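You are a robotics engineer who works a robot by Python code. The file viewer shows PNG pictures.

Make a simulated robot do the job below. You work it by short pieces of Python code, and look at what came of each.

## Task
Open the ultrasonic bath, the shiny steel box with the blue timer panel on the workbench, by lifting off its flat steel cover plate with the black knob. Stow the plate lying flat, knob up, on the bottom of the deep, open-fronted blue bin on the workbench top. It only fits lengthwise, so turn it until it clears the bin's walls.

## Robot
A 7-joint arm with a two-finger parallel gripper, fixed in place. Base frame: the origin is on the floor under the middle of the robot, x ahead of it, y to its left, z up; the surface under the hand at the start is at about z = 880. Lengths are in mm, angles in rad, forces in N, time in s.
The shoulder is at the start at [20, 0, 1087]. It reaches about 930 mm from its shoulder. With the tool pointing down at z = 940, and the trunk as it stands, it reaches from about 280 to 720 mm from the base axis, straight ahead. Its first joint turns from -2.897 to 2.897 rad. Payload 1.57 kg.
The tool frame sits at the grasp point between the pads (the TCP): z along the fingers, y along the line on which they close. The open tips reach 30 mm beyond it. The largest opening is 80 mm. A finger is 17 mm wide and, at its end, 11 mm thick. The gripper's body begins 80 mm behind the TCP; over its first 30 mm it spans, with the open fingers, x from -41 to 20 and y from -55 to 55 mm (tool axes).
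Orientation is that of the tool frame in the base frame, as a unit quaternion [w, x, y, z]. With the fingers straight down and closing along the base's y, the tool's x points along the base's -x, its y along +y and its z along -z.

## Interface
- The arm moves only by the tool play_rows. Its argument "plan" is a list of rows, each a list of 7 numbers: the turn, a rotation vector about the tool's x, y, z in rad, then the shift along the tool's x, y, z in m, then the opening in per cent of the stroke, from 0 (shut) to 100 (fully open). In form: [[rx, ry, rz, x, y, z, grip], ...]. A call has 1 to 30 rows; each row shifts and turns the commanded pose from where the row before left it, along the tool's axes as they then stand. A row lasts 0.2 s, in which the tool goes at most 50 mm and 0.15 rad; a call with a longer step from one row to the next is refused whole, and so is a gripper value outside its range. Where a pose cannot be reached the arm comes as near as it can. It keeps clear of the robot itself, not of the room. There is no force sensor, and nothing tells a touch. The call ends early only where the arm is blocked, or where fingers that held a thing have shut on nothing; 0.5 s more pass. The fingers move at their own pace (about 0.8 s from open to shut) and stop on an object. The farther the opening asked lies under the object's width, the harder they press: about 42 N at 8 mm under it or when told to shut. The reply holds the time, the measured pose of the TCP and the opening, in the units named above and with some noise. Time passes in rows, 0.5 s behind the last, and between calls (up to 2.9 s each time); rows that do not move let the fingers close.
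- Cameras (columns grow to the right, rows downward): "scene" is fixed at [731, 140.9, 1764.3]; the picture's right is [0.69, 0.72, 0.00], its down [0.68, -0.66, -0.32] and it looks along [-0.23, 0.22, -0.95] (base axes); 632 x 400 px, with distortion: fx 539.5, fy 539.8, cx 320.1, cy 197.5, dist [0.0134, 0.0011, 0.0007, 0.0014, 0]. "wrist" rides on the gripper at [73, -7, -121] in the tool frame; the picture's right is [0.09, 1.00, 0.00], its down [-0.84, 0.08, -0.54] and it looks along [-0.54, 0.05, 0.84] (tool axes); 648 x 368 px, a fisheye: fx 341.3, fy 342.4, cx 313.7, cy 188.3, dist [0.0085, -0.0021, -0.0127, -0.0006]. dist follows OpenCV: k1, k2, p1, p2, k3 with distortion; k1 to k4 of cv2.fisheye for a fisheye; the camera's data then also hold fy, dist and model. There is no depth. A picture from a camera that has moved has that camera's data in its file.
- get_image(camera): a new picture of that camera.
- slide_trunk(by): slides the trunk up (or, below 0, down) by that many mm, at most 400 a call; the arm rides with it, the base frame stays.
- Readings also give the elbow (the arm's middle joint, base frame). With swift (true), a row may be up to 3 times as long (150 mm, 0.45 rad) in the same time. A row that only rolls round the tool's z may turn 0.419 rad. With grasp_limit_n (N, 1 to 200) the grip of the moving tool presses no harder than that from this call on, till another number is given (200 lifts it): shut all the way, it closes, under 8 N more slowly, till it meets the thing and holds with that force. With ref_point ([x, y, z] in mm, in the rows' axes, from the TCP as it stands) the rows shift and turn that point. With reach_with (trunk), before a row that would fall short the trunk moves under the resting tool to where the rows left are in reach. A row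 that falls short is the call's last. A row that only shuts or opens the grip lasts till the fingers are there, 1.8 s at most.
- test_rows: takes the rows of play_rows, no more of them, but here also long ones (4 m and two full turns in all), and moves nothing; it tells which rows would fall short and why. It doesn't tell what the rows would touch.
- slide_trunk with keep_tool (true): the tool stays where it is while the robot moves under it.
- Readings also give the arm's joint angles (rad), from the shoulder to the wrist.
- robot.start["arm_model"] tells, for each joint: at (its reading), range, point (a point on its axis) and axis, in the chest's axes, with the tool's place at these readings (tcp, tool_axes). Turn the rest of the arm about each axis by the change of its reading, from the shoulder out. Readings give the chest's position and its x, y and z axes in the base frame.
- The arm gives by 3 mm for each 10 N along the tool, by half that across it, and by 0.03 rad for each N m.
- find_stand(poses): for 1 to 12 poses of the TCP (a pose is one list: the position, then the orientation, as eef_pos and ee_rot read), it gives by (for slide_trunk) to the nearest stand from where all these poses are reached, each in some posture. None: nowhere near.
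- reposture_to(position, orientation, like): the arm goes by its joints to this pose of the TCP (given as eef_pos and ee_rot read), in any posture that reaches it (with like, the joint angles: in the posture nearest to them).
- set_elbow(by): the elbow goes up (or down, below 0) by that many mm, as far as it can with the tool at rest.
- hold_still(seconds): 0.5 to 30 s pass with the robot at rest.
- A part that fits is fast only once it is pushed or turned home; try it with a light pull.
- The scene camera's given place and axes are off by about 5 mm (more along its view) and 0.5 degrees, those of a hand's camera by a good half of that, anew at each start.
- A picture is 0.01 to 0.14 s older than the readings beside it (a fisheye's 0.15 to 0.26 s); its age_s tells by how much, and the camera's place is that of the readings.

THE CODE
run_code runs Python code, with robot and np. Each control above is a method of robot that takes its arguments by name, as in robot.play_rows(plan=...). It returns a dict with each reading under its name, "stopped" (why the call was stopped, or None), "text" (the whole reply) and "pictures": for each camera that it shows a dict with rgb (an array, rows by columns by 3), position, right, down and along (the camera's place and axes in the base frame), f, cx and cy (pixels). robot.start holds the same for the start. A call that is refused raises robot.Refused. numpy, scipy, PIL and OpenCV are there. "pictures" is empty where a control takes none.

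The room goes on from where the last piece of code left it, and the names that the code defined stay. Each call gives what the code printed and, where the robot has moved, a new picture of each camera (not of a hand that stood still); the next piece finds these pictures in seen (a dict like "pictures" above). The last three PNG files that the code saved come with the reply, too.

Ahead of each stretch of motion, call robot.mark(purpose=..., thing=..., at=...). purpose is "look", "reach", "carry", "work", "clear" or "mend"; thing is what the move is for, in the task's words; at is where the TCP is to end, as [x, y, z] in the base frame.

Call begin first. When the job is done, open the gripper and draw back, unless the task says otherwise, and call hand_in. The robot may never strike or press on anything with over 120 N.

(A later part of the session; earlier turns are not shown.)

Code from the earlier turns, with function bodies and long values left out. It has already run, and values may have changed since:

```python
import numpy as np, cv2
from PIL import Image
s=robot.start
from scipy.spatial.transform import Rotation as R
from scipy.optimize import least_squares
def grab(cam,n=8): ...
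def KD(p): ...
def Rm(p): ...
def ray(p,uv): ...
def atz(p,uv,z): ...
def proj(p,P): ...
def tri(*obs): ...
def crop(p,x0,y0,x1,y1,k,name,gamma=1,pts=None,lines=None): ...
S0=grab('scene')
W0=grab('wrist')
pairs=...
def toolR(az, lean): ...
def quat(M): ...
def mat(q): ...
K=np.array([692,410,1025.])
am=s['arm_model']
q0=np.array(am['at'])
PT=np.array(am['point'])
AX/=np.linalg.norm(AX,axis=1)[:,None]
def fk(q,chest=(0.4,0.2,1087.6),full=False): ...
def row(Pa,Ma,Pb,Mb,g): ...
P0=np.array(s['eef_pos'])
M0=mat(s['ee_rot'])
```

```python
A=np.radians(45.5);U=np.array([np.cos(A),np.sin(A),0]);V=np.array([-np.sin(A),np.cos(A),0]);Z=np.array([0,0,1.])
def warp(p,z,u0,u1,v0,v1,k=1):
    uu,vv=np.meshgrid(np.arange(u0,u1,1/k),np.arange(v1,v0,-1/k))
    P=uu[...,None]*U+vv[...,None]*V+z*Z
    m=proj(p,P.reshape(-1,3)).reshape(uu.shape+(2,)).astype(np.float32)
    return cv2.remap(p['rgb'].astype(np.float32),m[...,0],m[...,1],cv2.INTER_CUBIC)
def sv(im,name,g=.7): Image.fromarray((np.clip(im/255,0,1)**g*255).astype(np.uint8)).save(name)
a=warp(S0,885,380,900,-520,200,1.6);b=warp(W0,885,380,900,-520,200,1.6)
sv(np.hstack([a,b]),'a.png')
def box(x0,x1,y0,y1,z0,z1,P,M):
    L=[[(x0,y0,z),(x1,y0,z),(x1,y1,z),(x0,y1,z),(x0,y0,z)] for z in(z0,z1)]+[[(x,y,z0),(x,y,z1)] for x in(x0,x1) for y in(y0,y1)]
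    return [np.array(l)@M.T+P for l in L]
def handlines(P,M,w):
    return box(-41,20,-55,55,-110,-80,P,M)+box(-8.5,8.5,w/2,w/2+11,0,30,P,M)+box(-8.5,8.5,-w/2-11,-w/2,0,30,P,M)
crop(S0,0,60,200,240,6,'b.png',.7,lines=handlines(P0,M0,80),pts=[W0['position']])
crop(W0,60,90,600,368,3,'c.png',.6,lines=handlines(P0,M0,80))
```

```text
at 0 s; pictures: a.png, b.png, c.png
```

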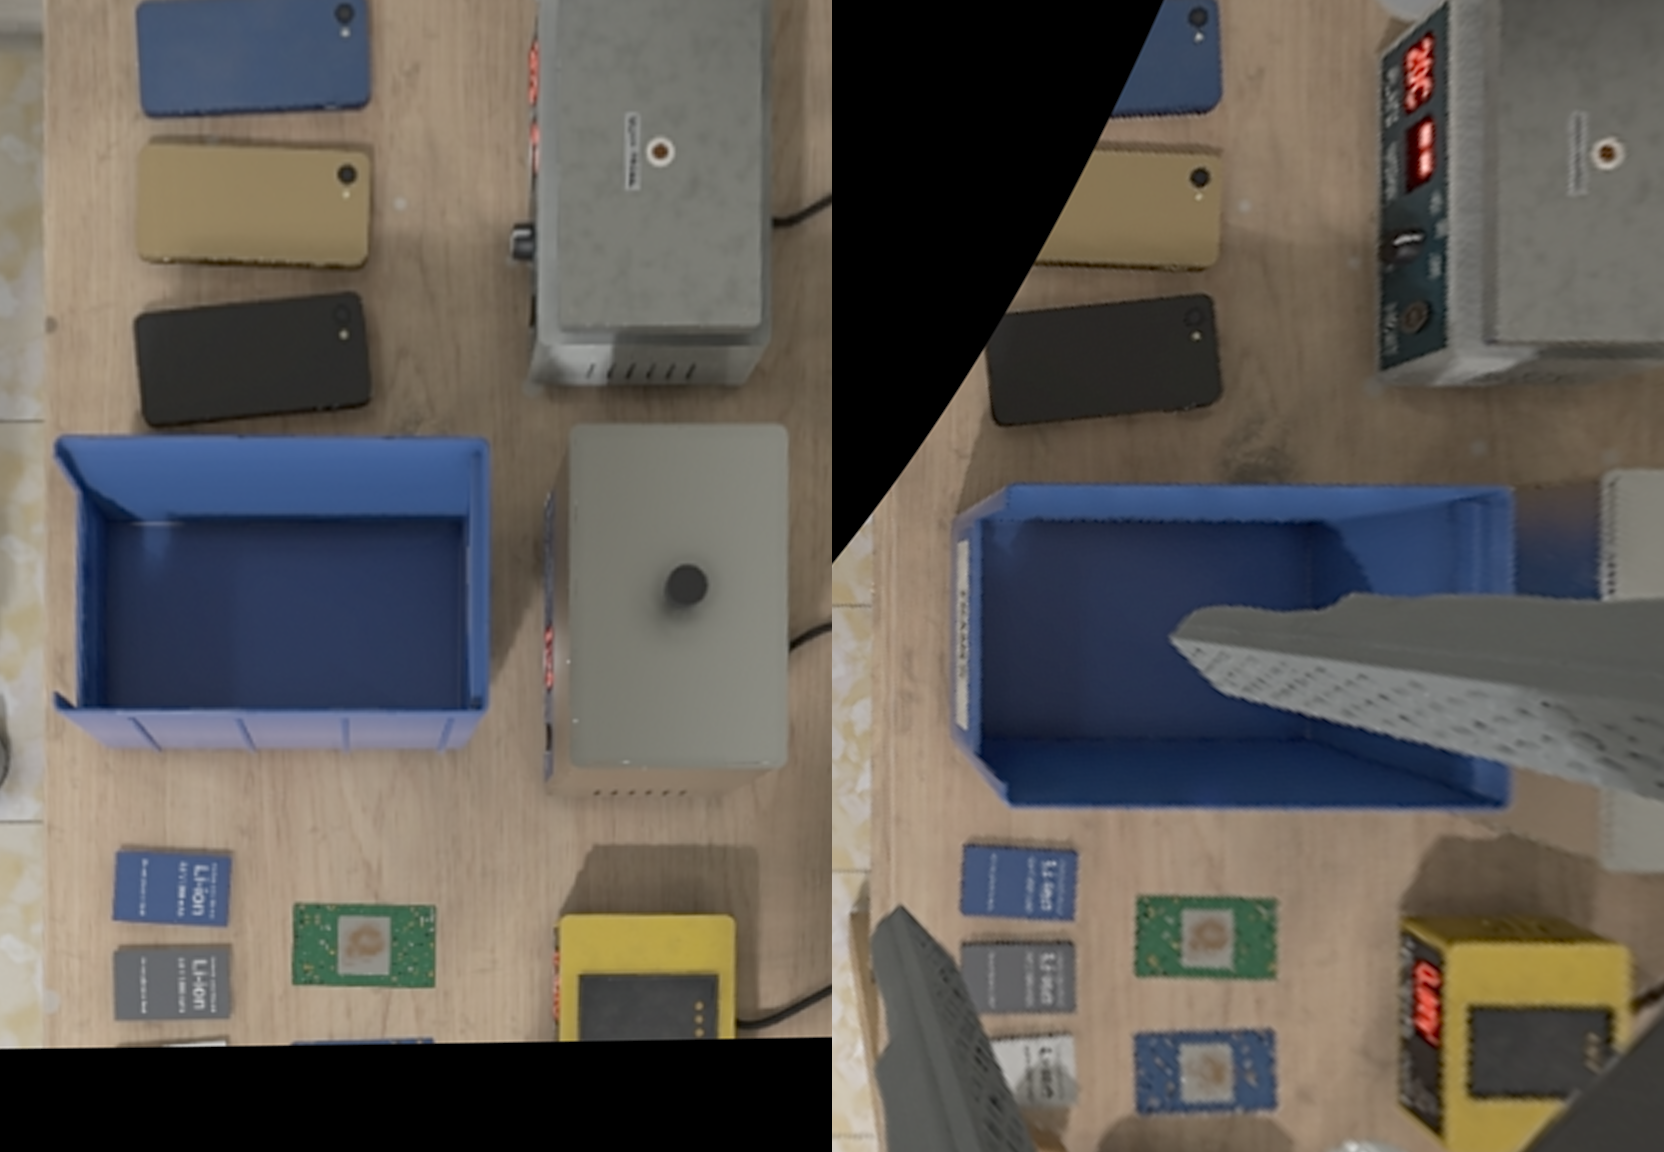

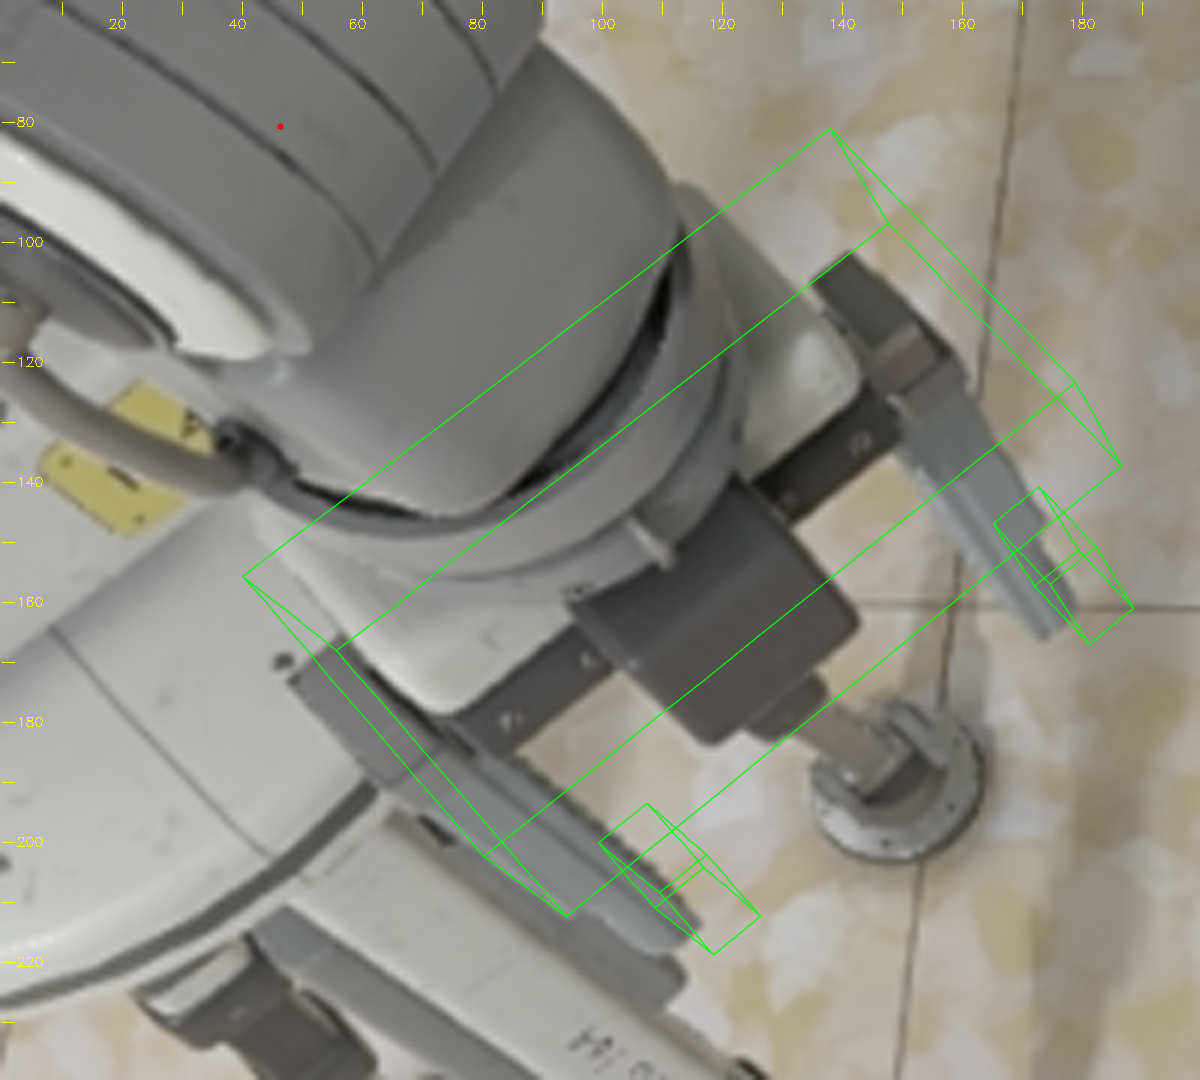

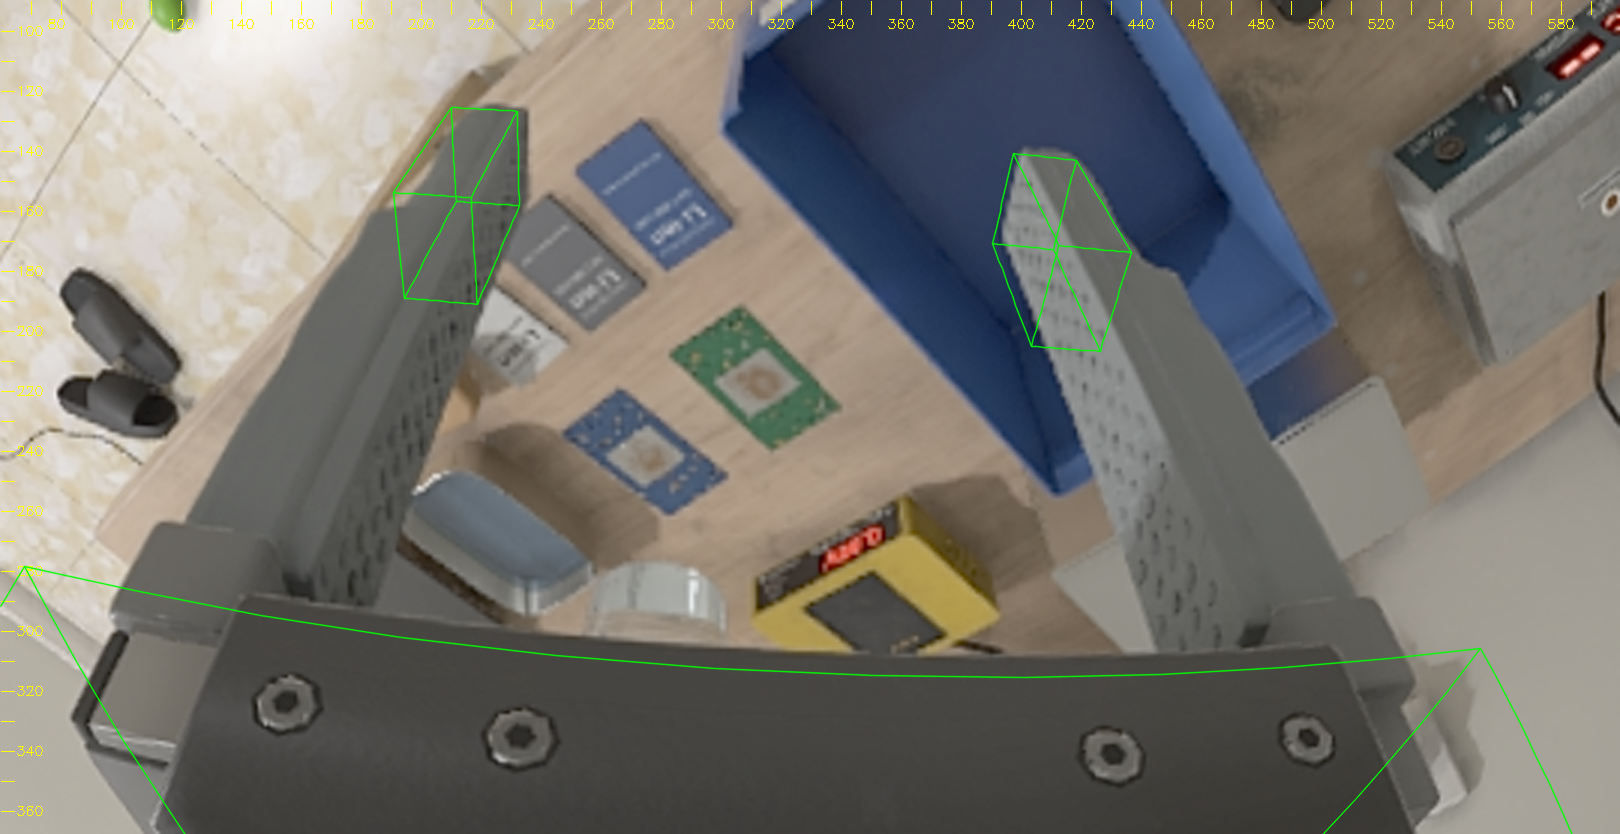

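```python
def w2P(x,y,z=885,u0=380,v1=200,k=1.6): return (u0+x/k)*U+(v1-y/k)*V+z*Z
def match(a,b,pa,pb,r=14,sr=8):
    ga=cv2.GaussianBlur(a.mean(2),(0,0),1.2);gb=cv2.GaussianBlur(b.mean(2),(0,0),1.2)
    t=ga[pa[1]-r:pa[1]+r+1,pa[0]-r:pa[0]+r+1];im=gb[pb[1]-r-sr:pb[1]+r+sr+1,pb[0]-r-sr:pb[0]+r+sr+1]
    c=cv2.matchTemplate(im,t,cv2.TM_CCOEFF_NORMED);y,x=np.unravel_index(c.argmax(),c.shape)
    if not(0<x<2*sr and 0<y<2*sr): return None,0
    f=lambda l,m,r_:(l-r_)/(2*(l-2*m+r_))
    return (pb[0]-sr+x+f(*c[y,x-1:x+2]),pb[1]-sr+y+f(*c[y-1:y+2,x])),c.max()
F={'ph1':((344,26),(1197,30)),'ph2':((346,182),(1199,185)),'ph3':((343,330),(1196,331)),'spot':((400,203),(1244,205)),'dot':((660,151),(1607,153)),
'pcbA':((298,910),(1141,902)),'pcbB':((430,911),(1273,903)),'pcbC':((430,982),(1272,974)),'pcbD':((298,980),(1140,972)),'pcbM':((364,945),(1208,937)),
'bat1':((203,888),(1050,882)),'bat1b':((146,887),(992,880)),'bat2':((203,982),(1049,976)),'bat2b':((146,982),(992,975))}
OBS=[]
for k,(pa,pb) in F.items():
    m,c=match(a,b,pa,(pb[0]-832,pb[1]))
    print(k,m,c)
    if c>.6:
        OBS+=[(k,'S0',proj(S0,w2P(*pa))[0],.4),(k,'W0',proj(W0,w2P(*m))[0],.4)]
for k in ('bin back far top','bin back near top','lid front far','lid front near','lid back far','bin front near top'):
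    OBS+=[(k,'S0',np.array(pairs[k][0]),.8),(k,'W0',np.array(pairs[k][1]),1.)]
crop(S0,100,140,190,230,12,'a.png',.7)
crop(W0,190,110,450,200,7,'b.png',.6)
```

```text
ph1 (np.float64(365.57748502492905), np.float64(30.094815336167812)) 0.9783321
ph2 (np.float64(366.86710476875305), np.float64(185.0541447289288)) 0.9953025
ph3 (np.float64(363.5391338765621), np.float64(331.44554802775383)) 0.9677237
spot (np.float64(412.68782821297646), np.float64(205.62428417801857)) 0.98563546
dot (np.float64(775.0479982458055), np.float64(152.95470023527741)) 0.93926287
pcbA (np.float64(309.13422441482544), np.float64(901.9308025166392)) 0.9872325
pcbB (np.float64(439.58537951111794), np.float64(903.9201361984015)) 0.9679445
pcbC (np.float64(439.11889826506376), np.float64(973.8270830363035)) 0.9819037
pcbD (np.float64(308.2322765737772), np.float64(971.7816487550735)) 0.98546314
pcbM (np.float64(376.3197941184044), np.float64(938.9776271153241)) 0.98664
bat1 (np.float64(218.99347902322188), np.float64(883.067269898951)) 0.8792121
bat1b (np.float64(162.80298395454884), np.float64(882.036514788866)) 0.96688205
bat2 (np.float64(218.62799459695816), np.float64(976.2131741046906)) 0.9136312
bat2b (np.float64(162.06482320278883), np.float64(975.463256508112)) 0.9757615
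at 0 s; pictures: a.png, b.png
```

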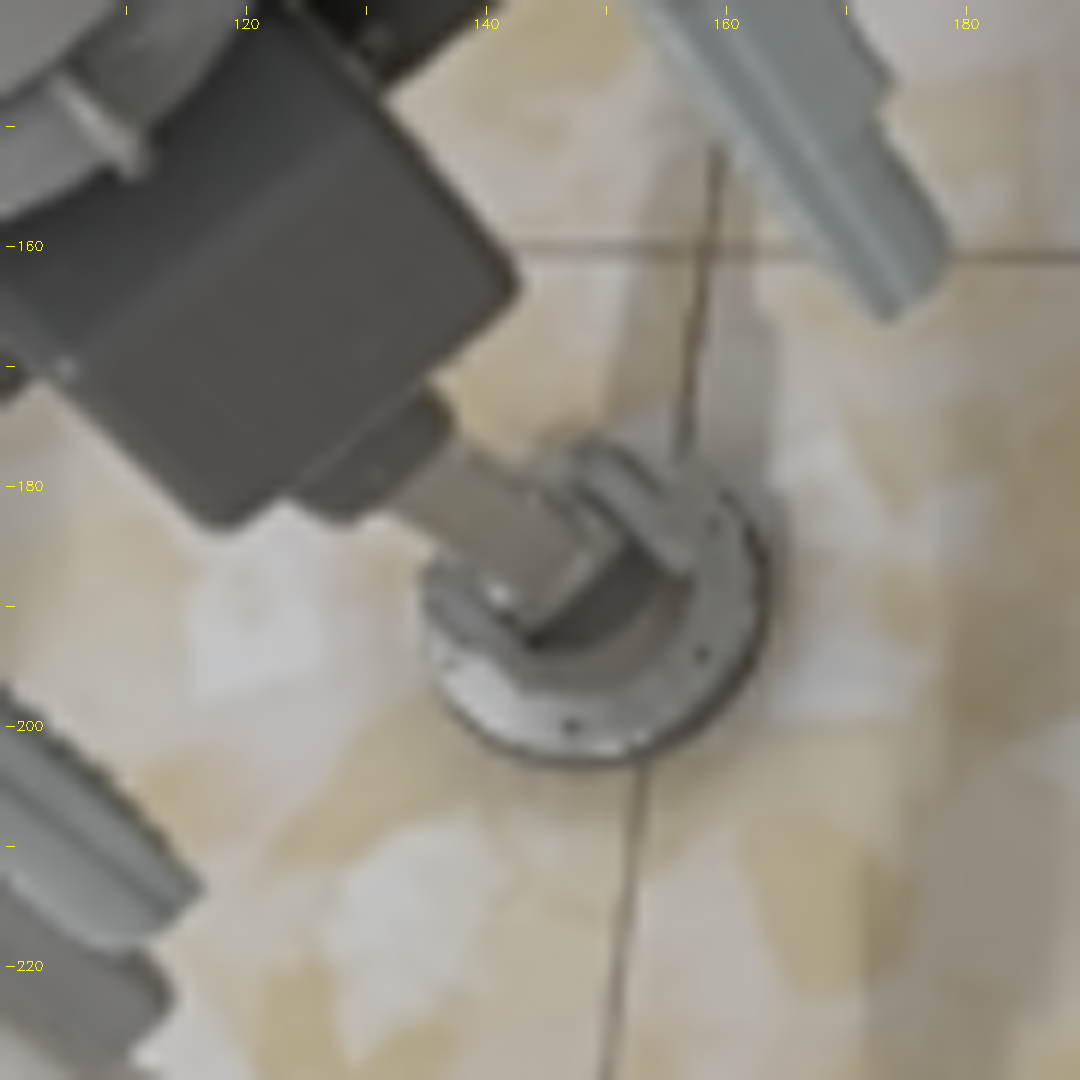

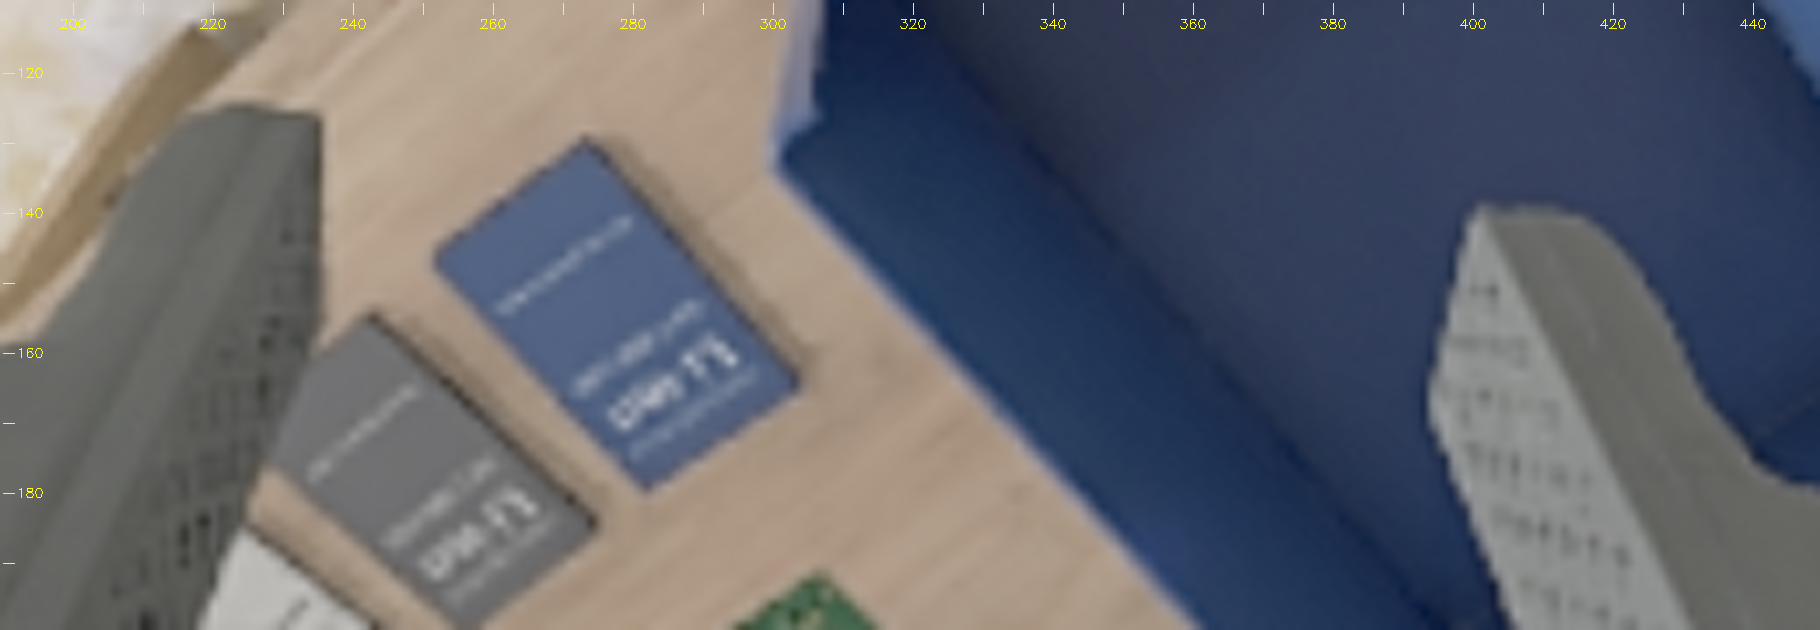

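```python
IM={'S0':S0,'W0':W0}
POSE={'S0':(P0,M0,79.9),'W0':(P0,M0,79.9)}
TIPS=[('W0',1,-1,(235.3,126)),('W0',-1,-1,(235.5,155)),('W0',1,1,(400.7,138.7)),('W0',-1,1,(393.3,167.5)),('S0',-1,1,(173.3,166.5)),('S0',-1,-1,(116.5,213.5))]
def corr(p,d):
    q=dict(p);M=Rm(p);q['position']=p['position']+M@d[:3];M=M@R.from_rotvec(np.radians(d[3:6])).as_matrix()
    q['right'],q['down'],q['along']=M.T;return q
ZP={'spot':(0,.3),'pcbA':(1.6,.7),'pcbB':(1.6,.7),'pcbC':(1.6,.7),'pcbD':(1.6,.7),'ph1':(8.5,1.5),'ph2':(8.5,1.5),'ph3':(8.5,1.5),'bat1':(4.5,1.5),'bat1b':(4.5,1.5),'bat2':(4.5,1.5),'bat2b':(4.5,1.5)}
SAME=[['bin back far top','bin back near top','bin front near top'],['lid front far','lid front near','lid back far','lid back near']]
def ba(verbose=True):
    names=sorted({o[0] for o in OBS});ix={n:i for i,n in enumerate(names)}
    X0=np.array([tri(*[(IM[o[1]],o[2]) for o in OBS if o[0]==n])[0] for n in names])
    ws=[k for k in IM if k[0]=='W'];nw=len(ws)
    def cams(x): return {k:(corr(p,x[:6]) if k[0]=='S' else corr(p,x[6:12]+x[15+6*ws.index(k):21+6*ws.index(k)])) for k,p in IM.items()}
    def res(x):
        C=cams(x);X=x[15+6*nw:].reshape(-1,3);r=[x[:12]/np.array([4,4,7,.4,.4,.4,2,2,3,.25,.25,.25]),[(x[12]-880)/8,(x[13]-8.2)/.5,(x[14]-30)/.7],x[15:15+6*nw]/np.tile([.3,.3,.3,.06,.06,.06],nw)]
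        for k in IM:
            oo=[o for o in OBS if o[1]==k]
            if oo: r.append(((proj(C[k],X[[ix[o[0]] for o in oo]])-np.array([o[2] for o in oo]))/np.array([o[3] for o in oo])[:,None]).ravel())
        for k,sx,sy,uv in TIPS:
            P,M,w=POSE[k];r.append((proj(C[k],P+M@np.array([sx*x[13],sy*w/2,x[14]]))[0]-uv)/(1. if k[0]=='W' else .7))
        r.append([(X[ix[n],2]-x[12]-h)/sg for n,(h,sg) in ZP.items() if n in ix])
        for g in SAME:
            zz=np.array([X[ix[n],2] for n in g if n in ix]);r.append((zz-zz.mean())/.5)
        return np.concatenate(r)
    x0=np.r_[np.zeros(12),880,8.2,30,np.zeros(6*nw),X0.ravel()]
    o=least_squares(res,x0,loss='soft_l1',f_scale=2,x_scale='jac')
    sd=np.sqrt(np.diag(np.linalg.inv(o.jac.T@o.jac)))
    X=o.x[15+6*nw:].reshape(-1,3)
    if verbose:
        print('cost',o.cost,len(o.fun)-len(x0),'\n',o.x[:15].round(2),'\n',sd[:15].round(2))
        for n in names: print(n,X[ix[n]].round(1),'uv',round(X[ix[n]]@U,1),round(X[ix[n]]@V,1),sd[15+6*nw:].reshape(-1,3)[ix[n]].round(1))
    return o.x,cams(o.x),dict(zip(names,X))
np.set_printoptions(suppress=True,linewidth=160)
xs,C,X=ba()
for z in (1020,1030): print(z,atz(C['S0'],(438,219.8),z))
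```

```text
cost 7.206909292079563 50 
 [  0.81  -0.97  12.29  -0.07   0.44   0.2   -1.71   0.74  -0.07  -0.11   0.04   0.08 885.39   8.07  30.01] 
 [2.6  2.28 4.59 0.19 0.24 0.2  0.68 0.73 1.08 0.19 0.19 0.17 3.68 0.25 0.67]
bat1 [612.3 121.  890.2] uv 515.5 -352.0 [1.9 1.2 3.7]
bat1b [587.4  96.6 890.3] uv 480.6 -351.2 [1.8 1.2 3.7]
bat2 [653.2  80.4 890.3] uv 515.1 -409.6 [2.2 1.3 3.7]
bat2b [628.5  55.6 890. ] uv 480.2 -409.3 [2.1 1.3 3.7]
bin back far top [ 565.6  399.7 1008.2] uv 681.5 -123.3 [1.8 2.6 2.7]
bin back near top [ 668.2  297.  1008.2] uv 680.2 -268.4 [2.3 1.9 2.7]
bin front near top [ 507.1  135.9 1008.4] uv 452.3 -266.5 [1.3 1.  2.7]
dot [507.3 600.8 956.5] uv 784.1 59.3 [1.9 4.5 3.4]
lid back far [ 671.5  517.6 1007.3] uv 839.8 -116.1 [2.7 3.8 3. ]
lid front far [ 590.4  435.7 1007.3] uv 724.6 -115.8 [2.  3.  2.9]
lid front near [ 719.   307.8 1007.2] uv 723.5 -297.1 [2.7 2.  2.9]
pcbA [662.4 152.7 886.8] uv 573.2 -365.4 [2.3 1.3 3.7]
pcbB [720.2 209.9 887. ] uv 654.5 -366.6 [2.8 1.6 3.8]
pcbC [751.2 179.1 886.9] uv 654.3 -410.3 [3.  1.5 3.8]
pcbD [693.  122.1 886.9] uv 572.8 -408.7 [2.5 1.3 3.7]
pcbM [706.5 166.3 889. ] uv 613.8 -387.4 [2.7 1.4 3.9]
ph1 [300.4 552.8 893.8] uv 604.8 173.2 [2.1 4.4 3.9]
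ph2 [368.7 486.5 893.8] uv 605.5 78.0 [1.6 3.7 3.9]
ph3 [431.4 421.8 893.9] uv 603.2 -12.1 [1.4 3.  3.8]
spot [397.9 504.6 885.4] uv 638.8 69.9 [1.6 3.7 3.7]
1020 [ 694.92386874  415.06757929 1020.        ]
1030 [ 695.37617846  411.3805575  1030.        ]
at 0 s; pictures: none, as the robot has not moved
```

```python
from scipy.spatial.transform import Slerp
def pose(r): return np.array(r['eef_pos'],float),mat(r['ee_rot'])
def rows_from(Pa,Ma,traj):
    out=[]
    for P,M,g in traj:
        out.append([float(v) for v in row(Pa,Ma,P,M,g)]);Pa,Ma=P,M
    return out
def ease(n): 
    t=np.arange(1,n+1)/n; return (1-np.cos(np.pi*t))/2
def line(Pa,Ma,Pb,Mb,ga,gb,n):
    sl=Slerp([0,1],R.from_matrix([Ma,Mb]))
    return [(Pa+(Pb-Pa)*t,sl(min(t,1)).as_matrix(),ga+(gb-ga)*t) for t in ease(n)]
MG=toolR(45.5,24);K=np.array([695.4,411.5,1023.])
Ppre=K-MG[:,2]*121
robot.mark(purpose='reach',thing='black knob of the steel cover plate',at=[float(v) for v in K-MG[:,2]*21])
r=robot.slide_trunk(by=160,keep_tool=True);print(r['text'])
Pa,Ma=pose(r)
plan=rows_from(Pa,Ma,line(Pa,Ma,Ppre,MG,100,60,13))
t=robot.test_rows(plan=plan+[row(Ppre,MG,K-MG[:,2]*21,MG,60)]);print(t['text'])
if 'every row' in t['text']:
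    r=robot.play_rows(plan=plan);print(r['text'],Ppre,quat(MG))
    S1=grab('scene');W1=grab('wrist')
    crop(W1,0,0,648,368,3,'a.png',.7);crop(S1,180,80,520,330,5,'b.png',.7)
```

```text
clock: 2.9
eef_pos: [439.3, 144.6, 1204.3]
ee_rot: [0.001, 0.0, 1.0, 0.0]
gripper_width: 79.9
joint angles: [-0.237, 0.3, 0.115, 1.829, -0.04, 1.016, 0.37]
elbow: [153.7, 36.7, 1580.6]
trunk travel left (down, up): [-427.0, 53.0]
chest position: [-1.3, -0.6, 1246.9]
chest axes: [[1.0, 0.0, 0.0], [0.0, 1.0, 0.0], [0.0, 0.0, 1.0]]
every row is in reach
clock: 5.9
eef_pos: [662.5, 377.5, 1132.9]
ee_rot: [0.191, -0.376, 0.903, 0.081]
gripper_width: 48.3
joint angles: [-0.367, 1.023, 0.316, 0.876, -0.19, 0.867, -0.216]
elbow: [320.3, 125.6, 1407.8]
joints allow a turn about the tool's z of: [3.665, -2.967]
trunk travel left (down, up): [-427.0, 53.0]
chest position: [-1.2, -0.6, 1246.9]
chest axes: [[1.0, 0.0, -0.0001], [0.0, 1.0, 0.0], [0.0001, 0.0, 1.0]] [ 660.90465677  376.3972837  1133.53900037] [np.float64(0.1917363632937842), np.float64(-0.37826039930251887), np.float64(0.9020486678338366), np.float64(0.08040172989167306)]
at 6 s; pictures: scene, wrist, a.png, b.png
```

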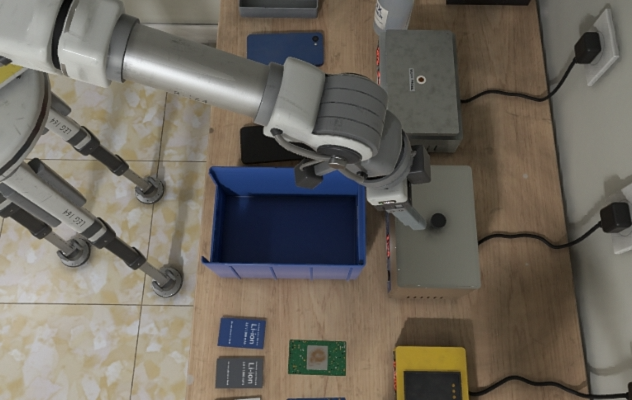

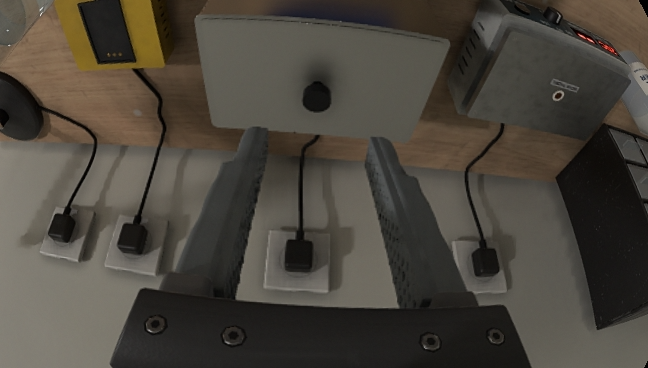

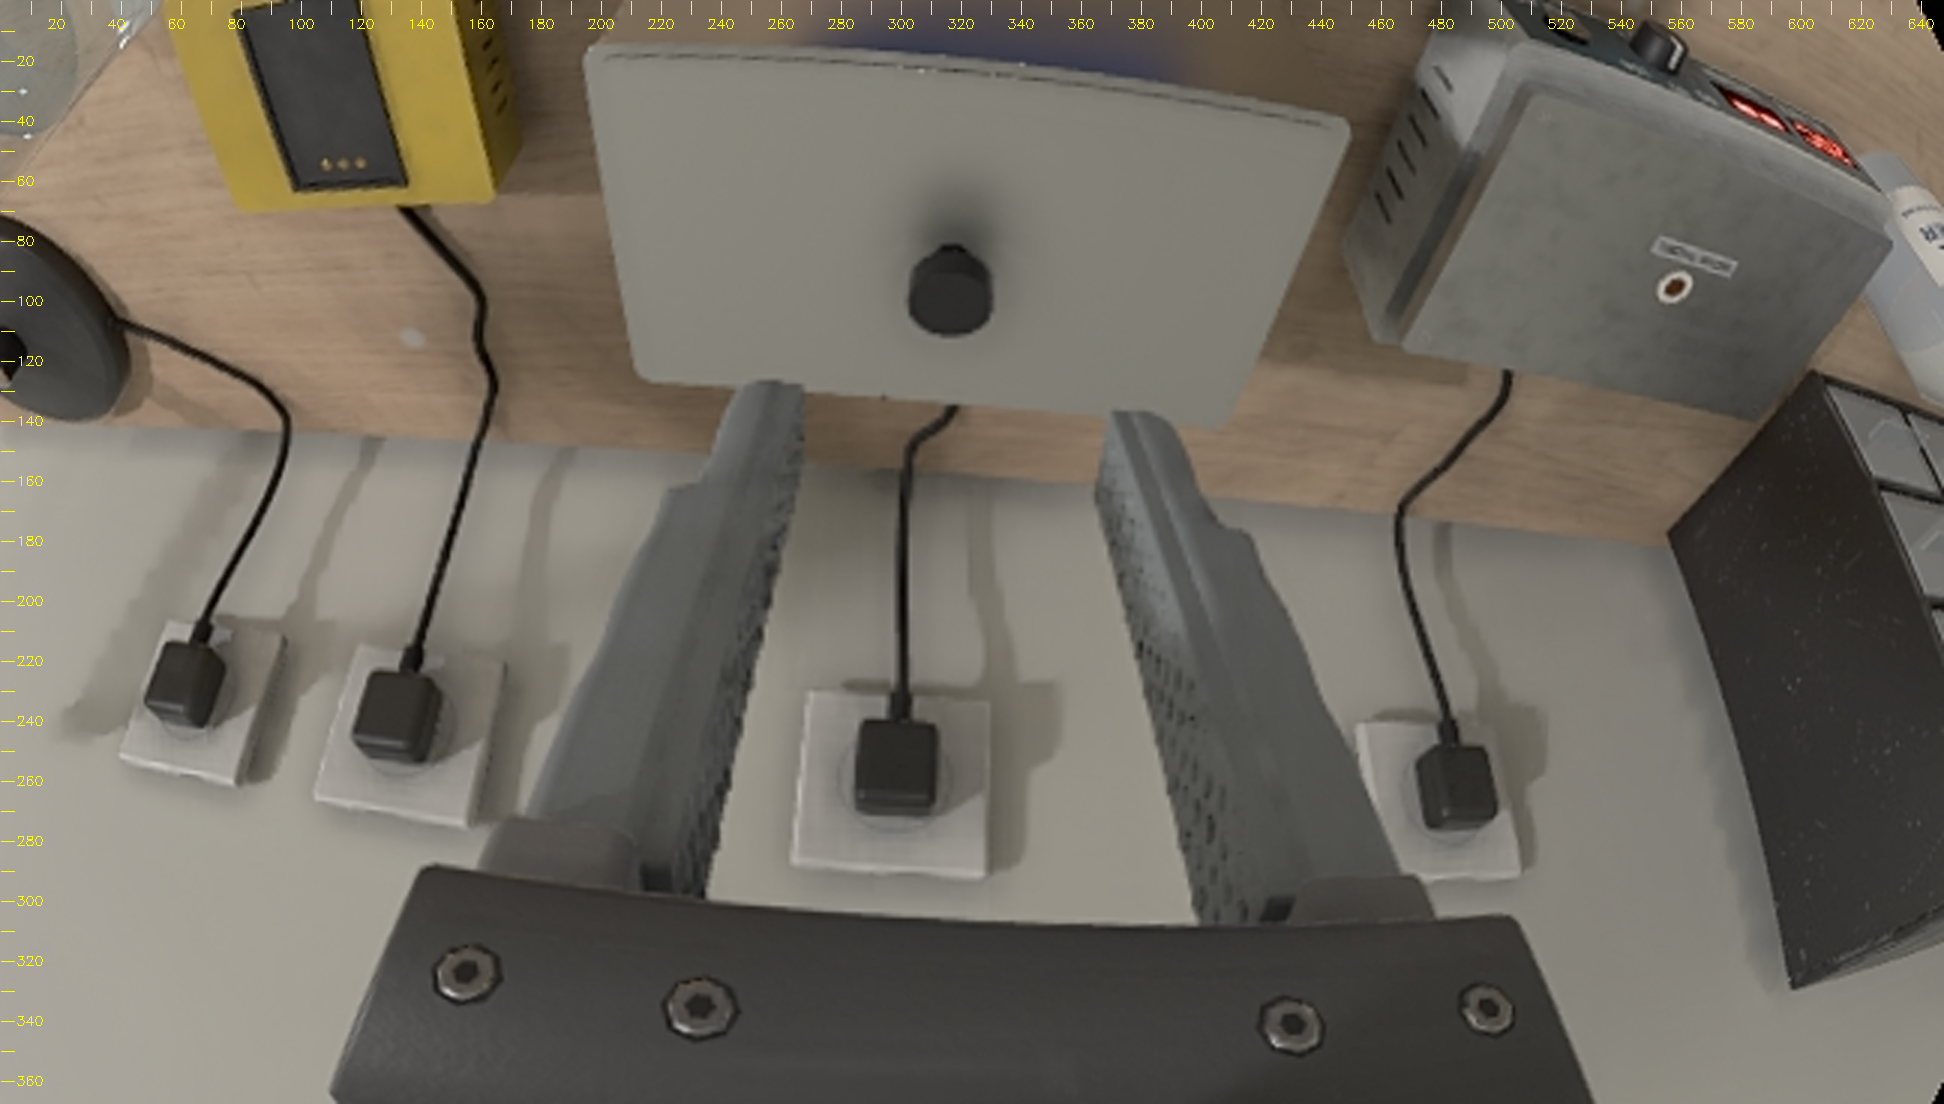

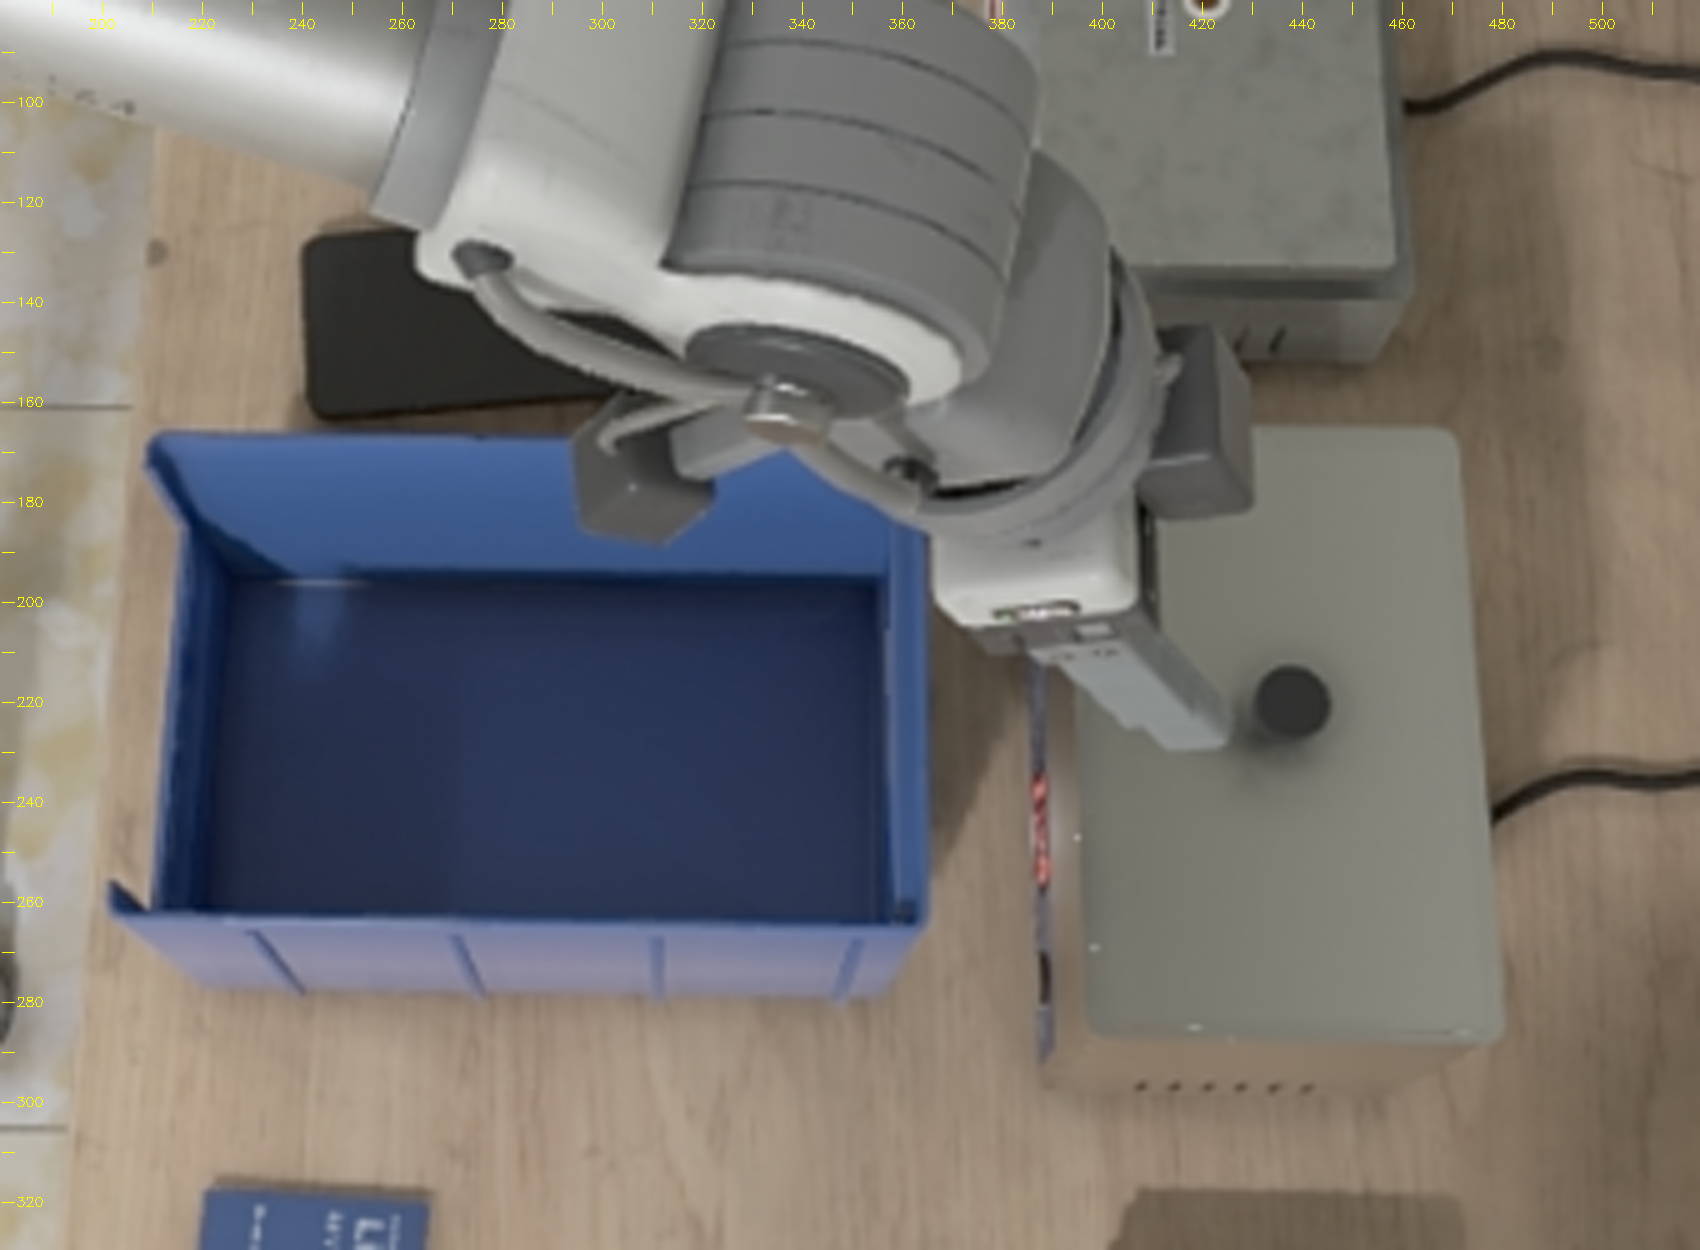

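```python
P1,M1=pose(r);r1=r
crop(W1,185,0,330,145,8,'a.png',.7);crop(W1,320,15,465,160,8,'b.png',.7)
crop(W1,290,65,345,120,18,'c.png',.45)
print(W1['position'],M1.T@(W1['position']-P1),M0.T@(W0['position']-P0));print(M1.T@Rm(W1),M0.T@Rm(W0))
```

```text
[ 585.   287.6 1213.1] [  75.64748151   -8.04907139 -121.37945044] [  72.36245504   -6.9        -118.84496246]
[[ 0.09249151 -0.83804647 -0.53770199]
 [ 0.99570943  0.07938396  0.04754906]
 [ 0.00283659 -0.53979283  0.84179312]] [[ 0.09219301 -0.83838364 -0.53722744]
 [ 0.99574085  0.07719954  0.05040232]
 [-0.00078277 -0.53958605  0.8419301 ]]
at 6 s; pictures: a.png, b.png, c.png
```

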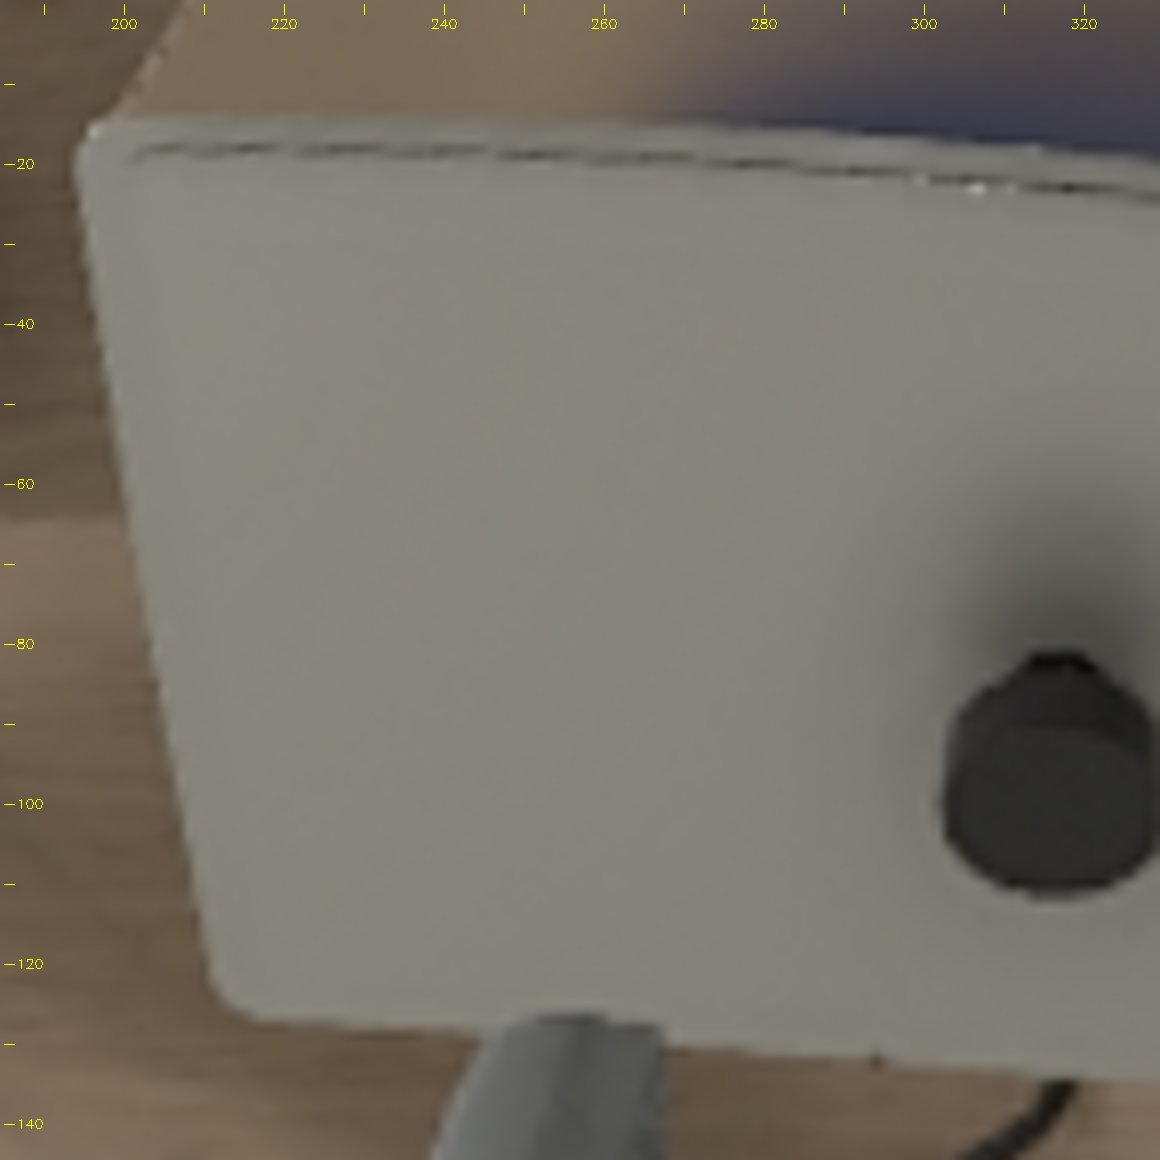

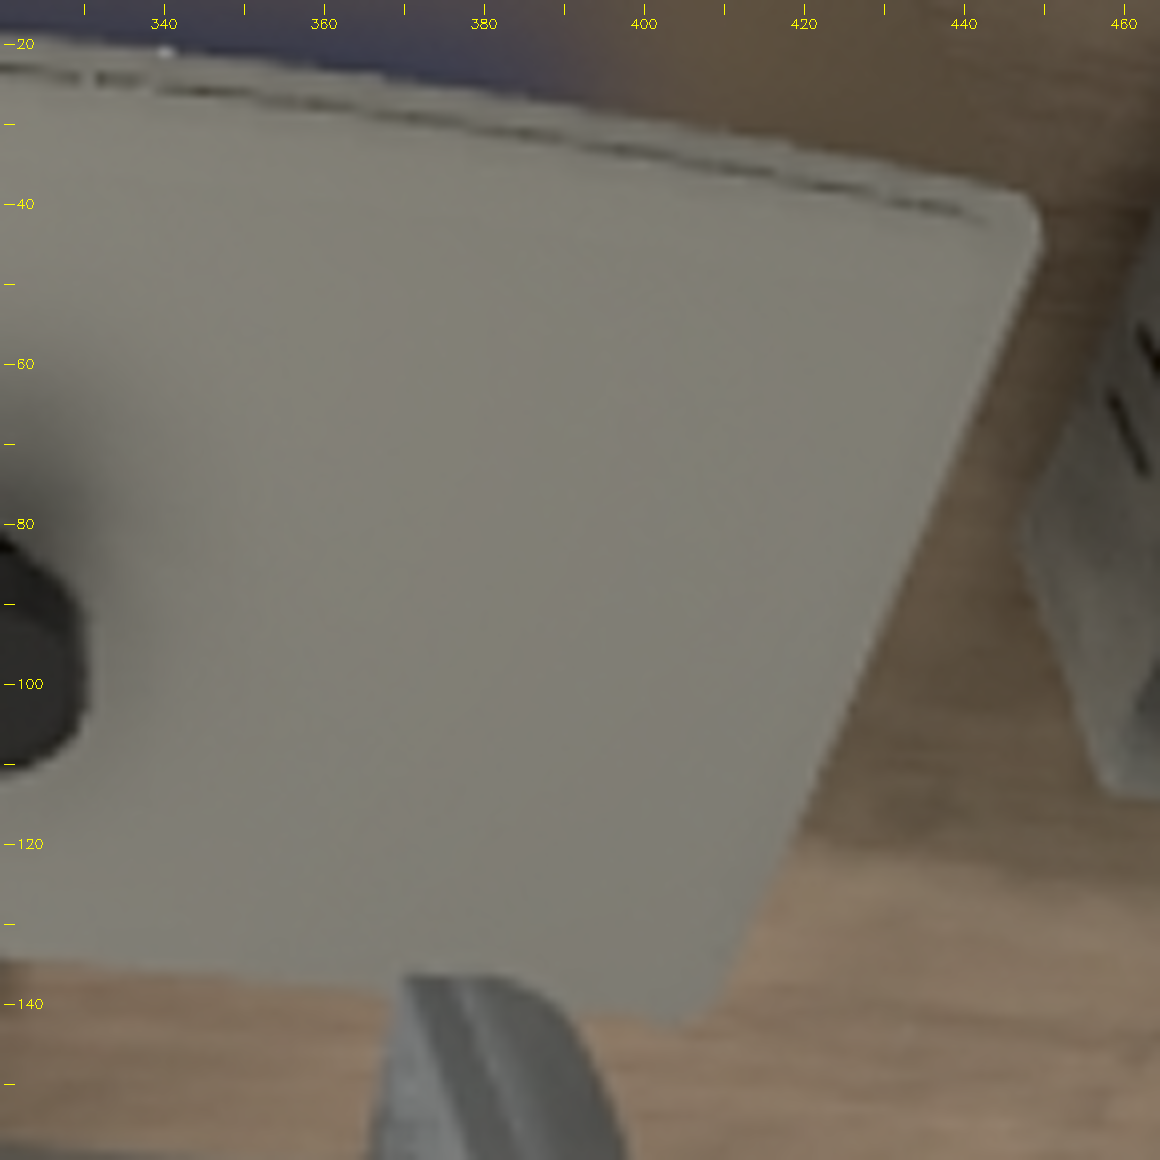

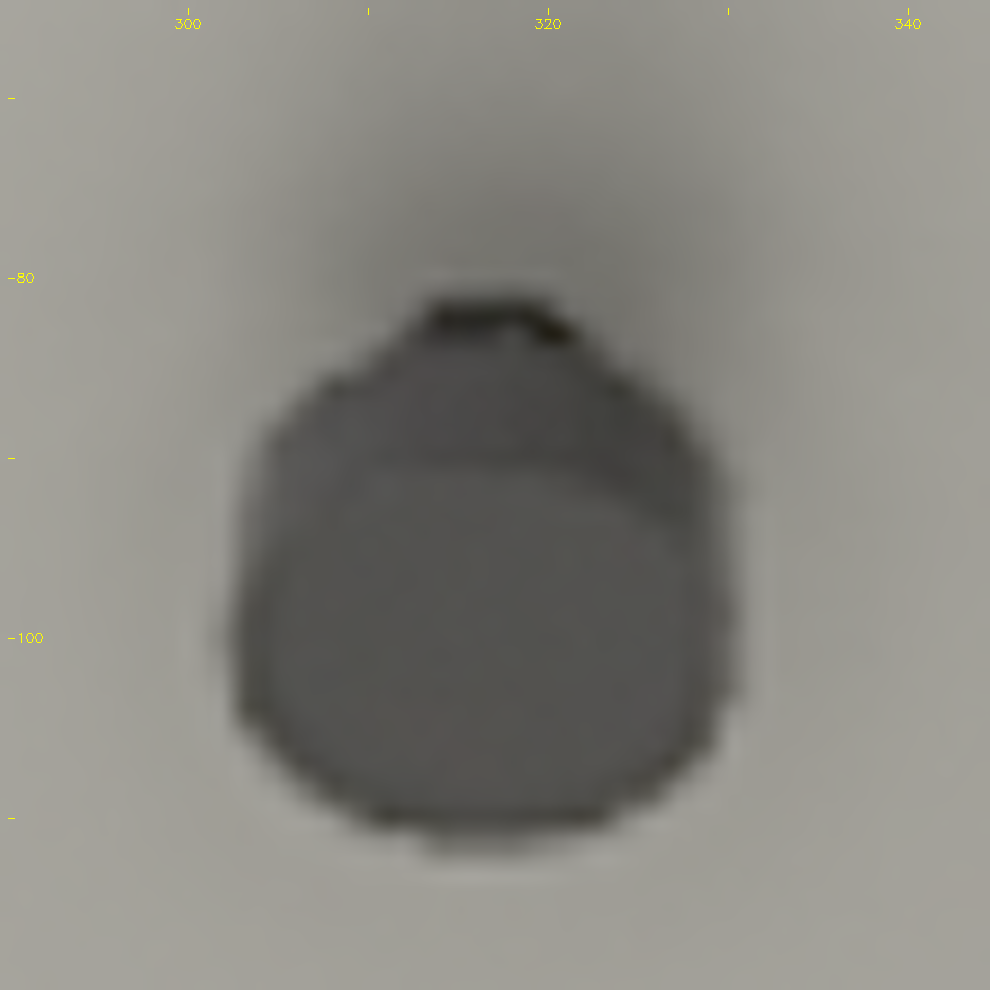

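```python
for i in range(3):
    g=robot.get_image(camera='wrist');p=g['pictures']['wrist'];print(p['position'],p['along'],[k for k in g])
Mn=np.diag([-1.,1,-1]);RC=Mn.T@Rm(W0);TC=np.array([73,-7,-121.])
def cpose(p):
    M=Rm(p)@RC.T;return p['position']-M@TC,M
print(cpose(W0)[0],fk(np.array(s['joint angles']),(0,0,1087))[0])
print(cpose(W1)[0],fk(np.array(r1['joint angles']),(0,0,1247))[0],R.from_matrix(MG.T@cpose(W1)[1]).as_rotvec())
IM.update(S1=S1,W1=W1)
POSE={'S0':cpose(W0)+(79.9,),'W0':cpose(W0)+(79.9,),'S1':cpose(W1)+(48.3,),'W1':cpose(W1)+(48.3,)}
TIPS+=[('W1',1,-1,(267.5,127.8)),('W1',1,1,(369.7,136.3))]
OBS+=[('lid front near','W1',np.array((192.7,15.)),1.),('lid front far','W1',np.array((452.7,39.7)),1.),('lid back far','W1',np.array((408.5,142.6)),1.),('lid back near','W1',np.array((211.7,126.7)),1.),('lid back near','S0',np.array((480.5,287.5)),.6),
('knob','W1',np.array((316.4,101.)),.5),('knob','S0',np.array((438.1,219.6)),.4),('dot','W1',np.array((557.9,95.3)),.6)]
xs,C,X=ba()
a=warp(C['S0'],885,700,1100,-520,100,1.8);b=warp(C['W1'],885,700,1100,-520,100,1.8)
sv(np.hstack([a,b]),'a.png')
```

```text
[ 585.   287.6 1213.1] [ 0.5518  0.6261 -0.5509] ['stopped', 'text', 'taken', 'pictures']
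[ 585.   287.6 1213.1] [ 0.5518  0.6261 -0.5509] ['stopped', 'text', 'taken', 'pictures']
[ 585.   287.6 1213.1] [ 0.5518  0.6261 -0.5509] ['stopped', 'text', 'taken', 'pictures']
[ 440.8  145.8 1204.6] [ 440.96270479  145.23820781 1205.07439113]
[ 661.64846124  374.56955388 1131.9808895 ] [ 661.23548915  377.72853418 1133.91649566] [0.00296083 0.00230522 0.00484715]
cost 11.95101601442835 65 
 [  0.16   0.32   6.23  -0.13   0.76   0.4   -1.73  -0.13   1.28  -0.12   0.04   0.31 877.93   8.13  29.74] 
 [2.59 2.08 1.95 0.17 0.19 0.12 0.48 0.66 0.95 0.16 0.13 0.12 2.37 0.23 0.68]
bat1 [615.6 120.7 882.8] uv 517.6 -354.5 [1.2 0.8 2.5]
bat1b [590.2  96.2 883. ] uv 482.3 -353.5 [1.2 0.9 2.5]
bat2 [656.8  79.4 882.9] uv 517.0 -412.8 [1.4 0.9 2.5]
bat2b [631.7  54.4 882.6] uv 481.6 -412.4 [1.3 1.  2.5]
bin back far top [ 569.3  403.2 1003. ] uv 686.6 -123.4 [1.2 1.5 2.2]
bin back near top [ 672.7  298.7 1003. ] uv 684.5 -270.5 [1.4 1.2 2.2]
bin front near top [ 508.7  136.  1003.2] uv 453.6 -267.5 [1.1 1.  2.2]
dot [511.4 608.3 950. ] uv 792.3 61.6 [0.9 2.1 2.3]
knob [ 700.7  415.9 1022.2] uv 787.7 -208.3 [1.2 1.3 2. ]
lid back far [ 676.9  522.5 1001.9] uv 847.1 -116.6 [1.2 1.9 1.9]
lid back near [ 807.   391.9 1001.9] uv 845.1 -300.9 [1.7 1.3 1.9]
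lid front far [ 594.5  440.  1002. ] uv 730.5 -115.6 [0.8 1.4 1.9]
lid front near [ 724.7  309.9 1001.9] uv 729.0 -299.7 [1.3 0.9 1.9]
pcbA [666.5 152.7 879.4] uv 576.1 -368.4 [1.3 0.8 2.4]
pcbB [725.5 210.4 879.5] uv 658.6 -370.0 [1.5 0.9 2.5]
pcbC [756.8 179.  879.5] uv 658.1 -414.3 [1.6 0.9 2.5]
pcbD [697.4 121.5 879.4] uv 575.5 -412.3 [1.5 0.9 2.4]
pcbM [711.3 166.2 881.6] uv 617.1 -390.8 [1.5 0.9 2.7]
ph1 [301.1 560.4 886.1] uv 610.8 178.0 [1.3 2.2 2.6]
ph2 [370.2 492.9 886.2] uv 611.0 81.4 [1.1 1.8 2.6]
ph3 [433.5 426.8 886.4] uv 608.3 -10.1 [0.9 1.5 2.6]
spot [400.  511.  877.9] uv 644.8 72.9 [1.  1.8 2.4]
at 6 s; pictures: a.png
```

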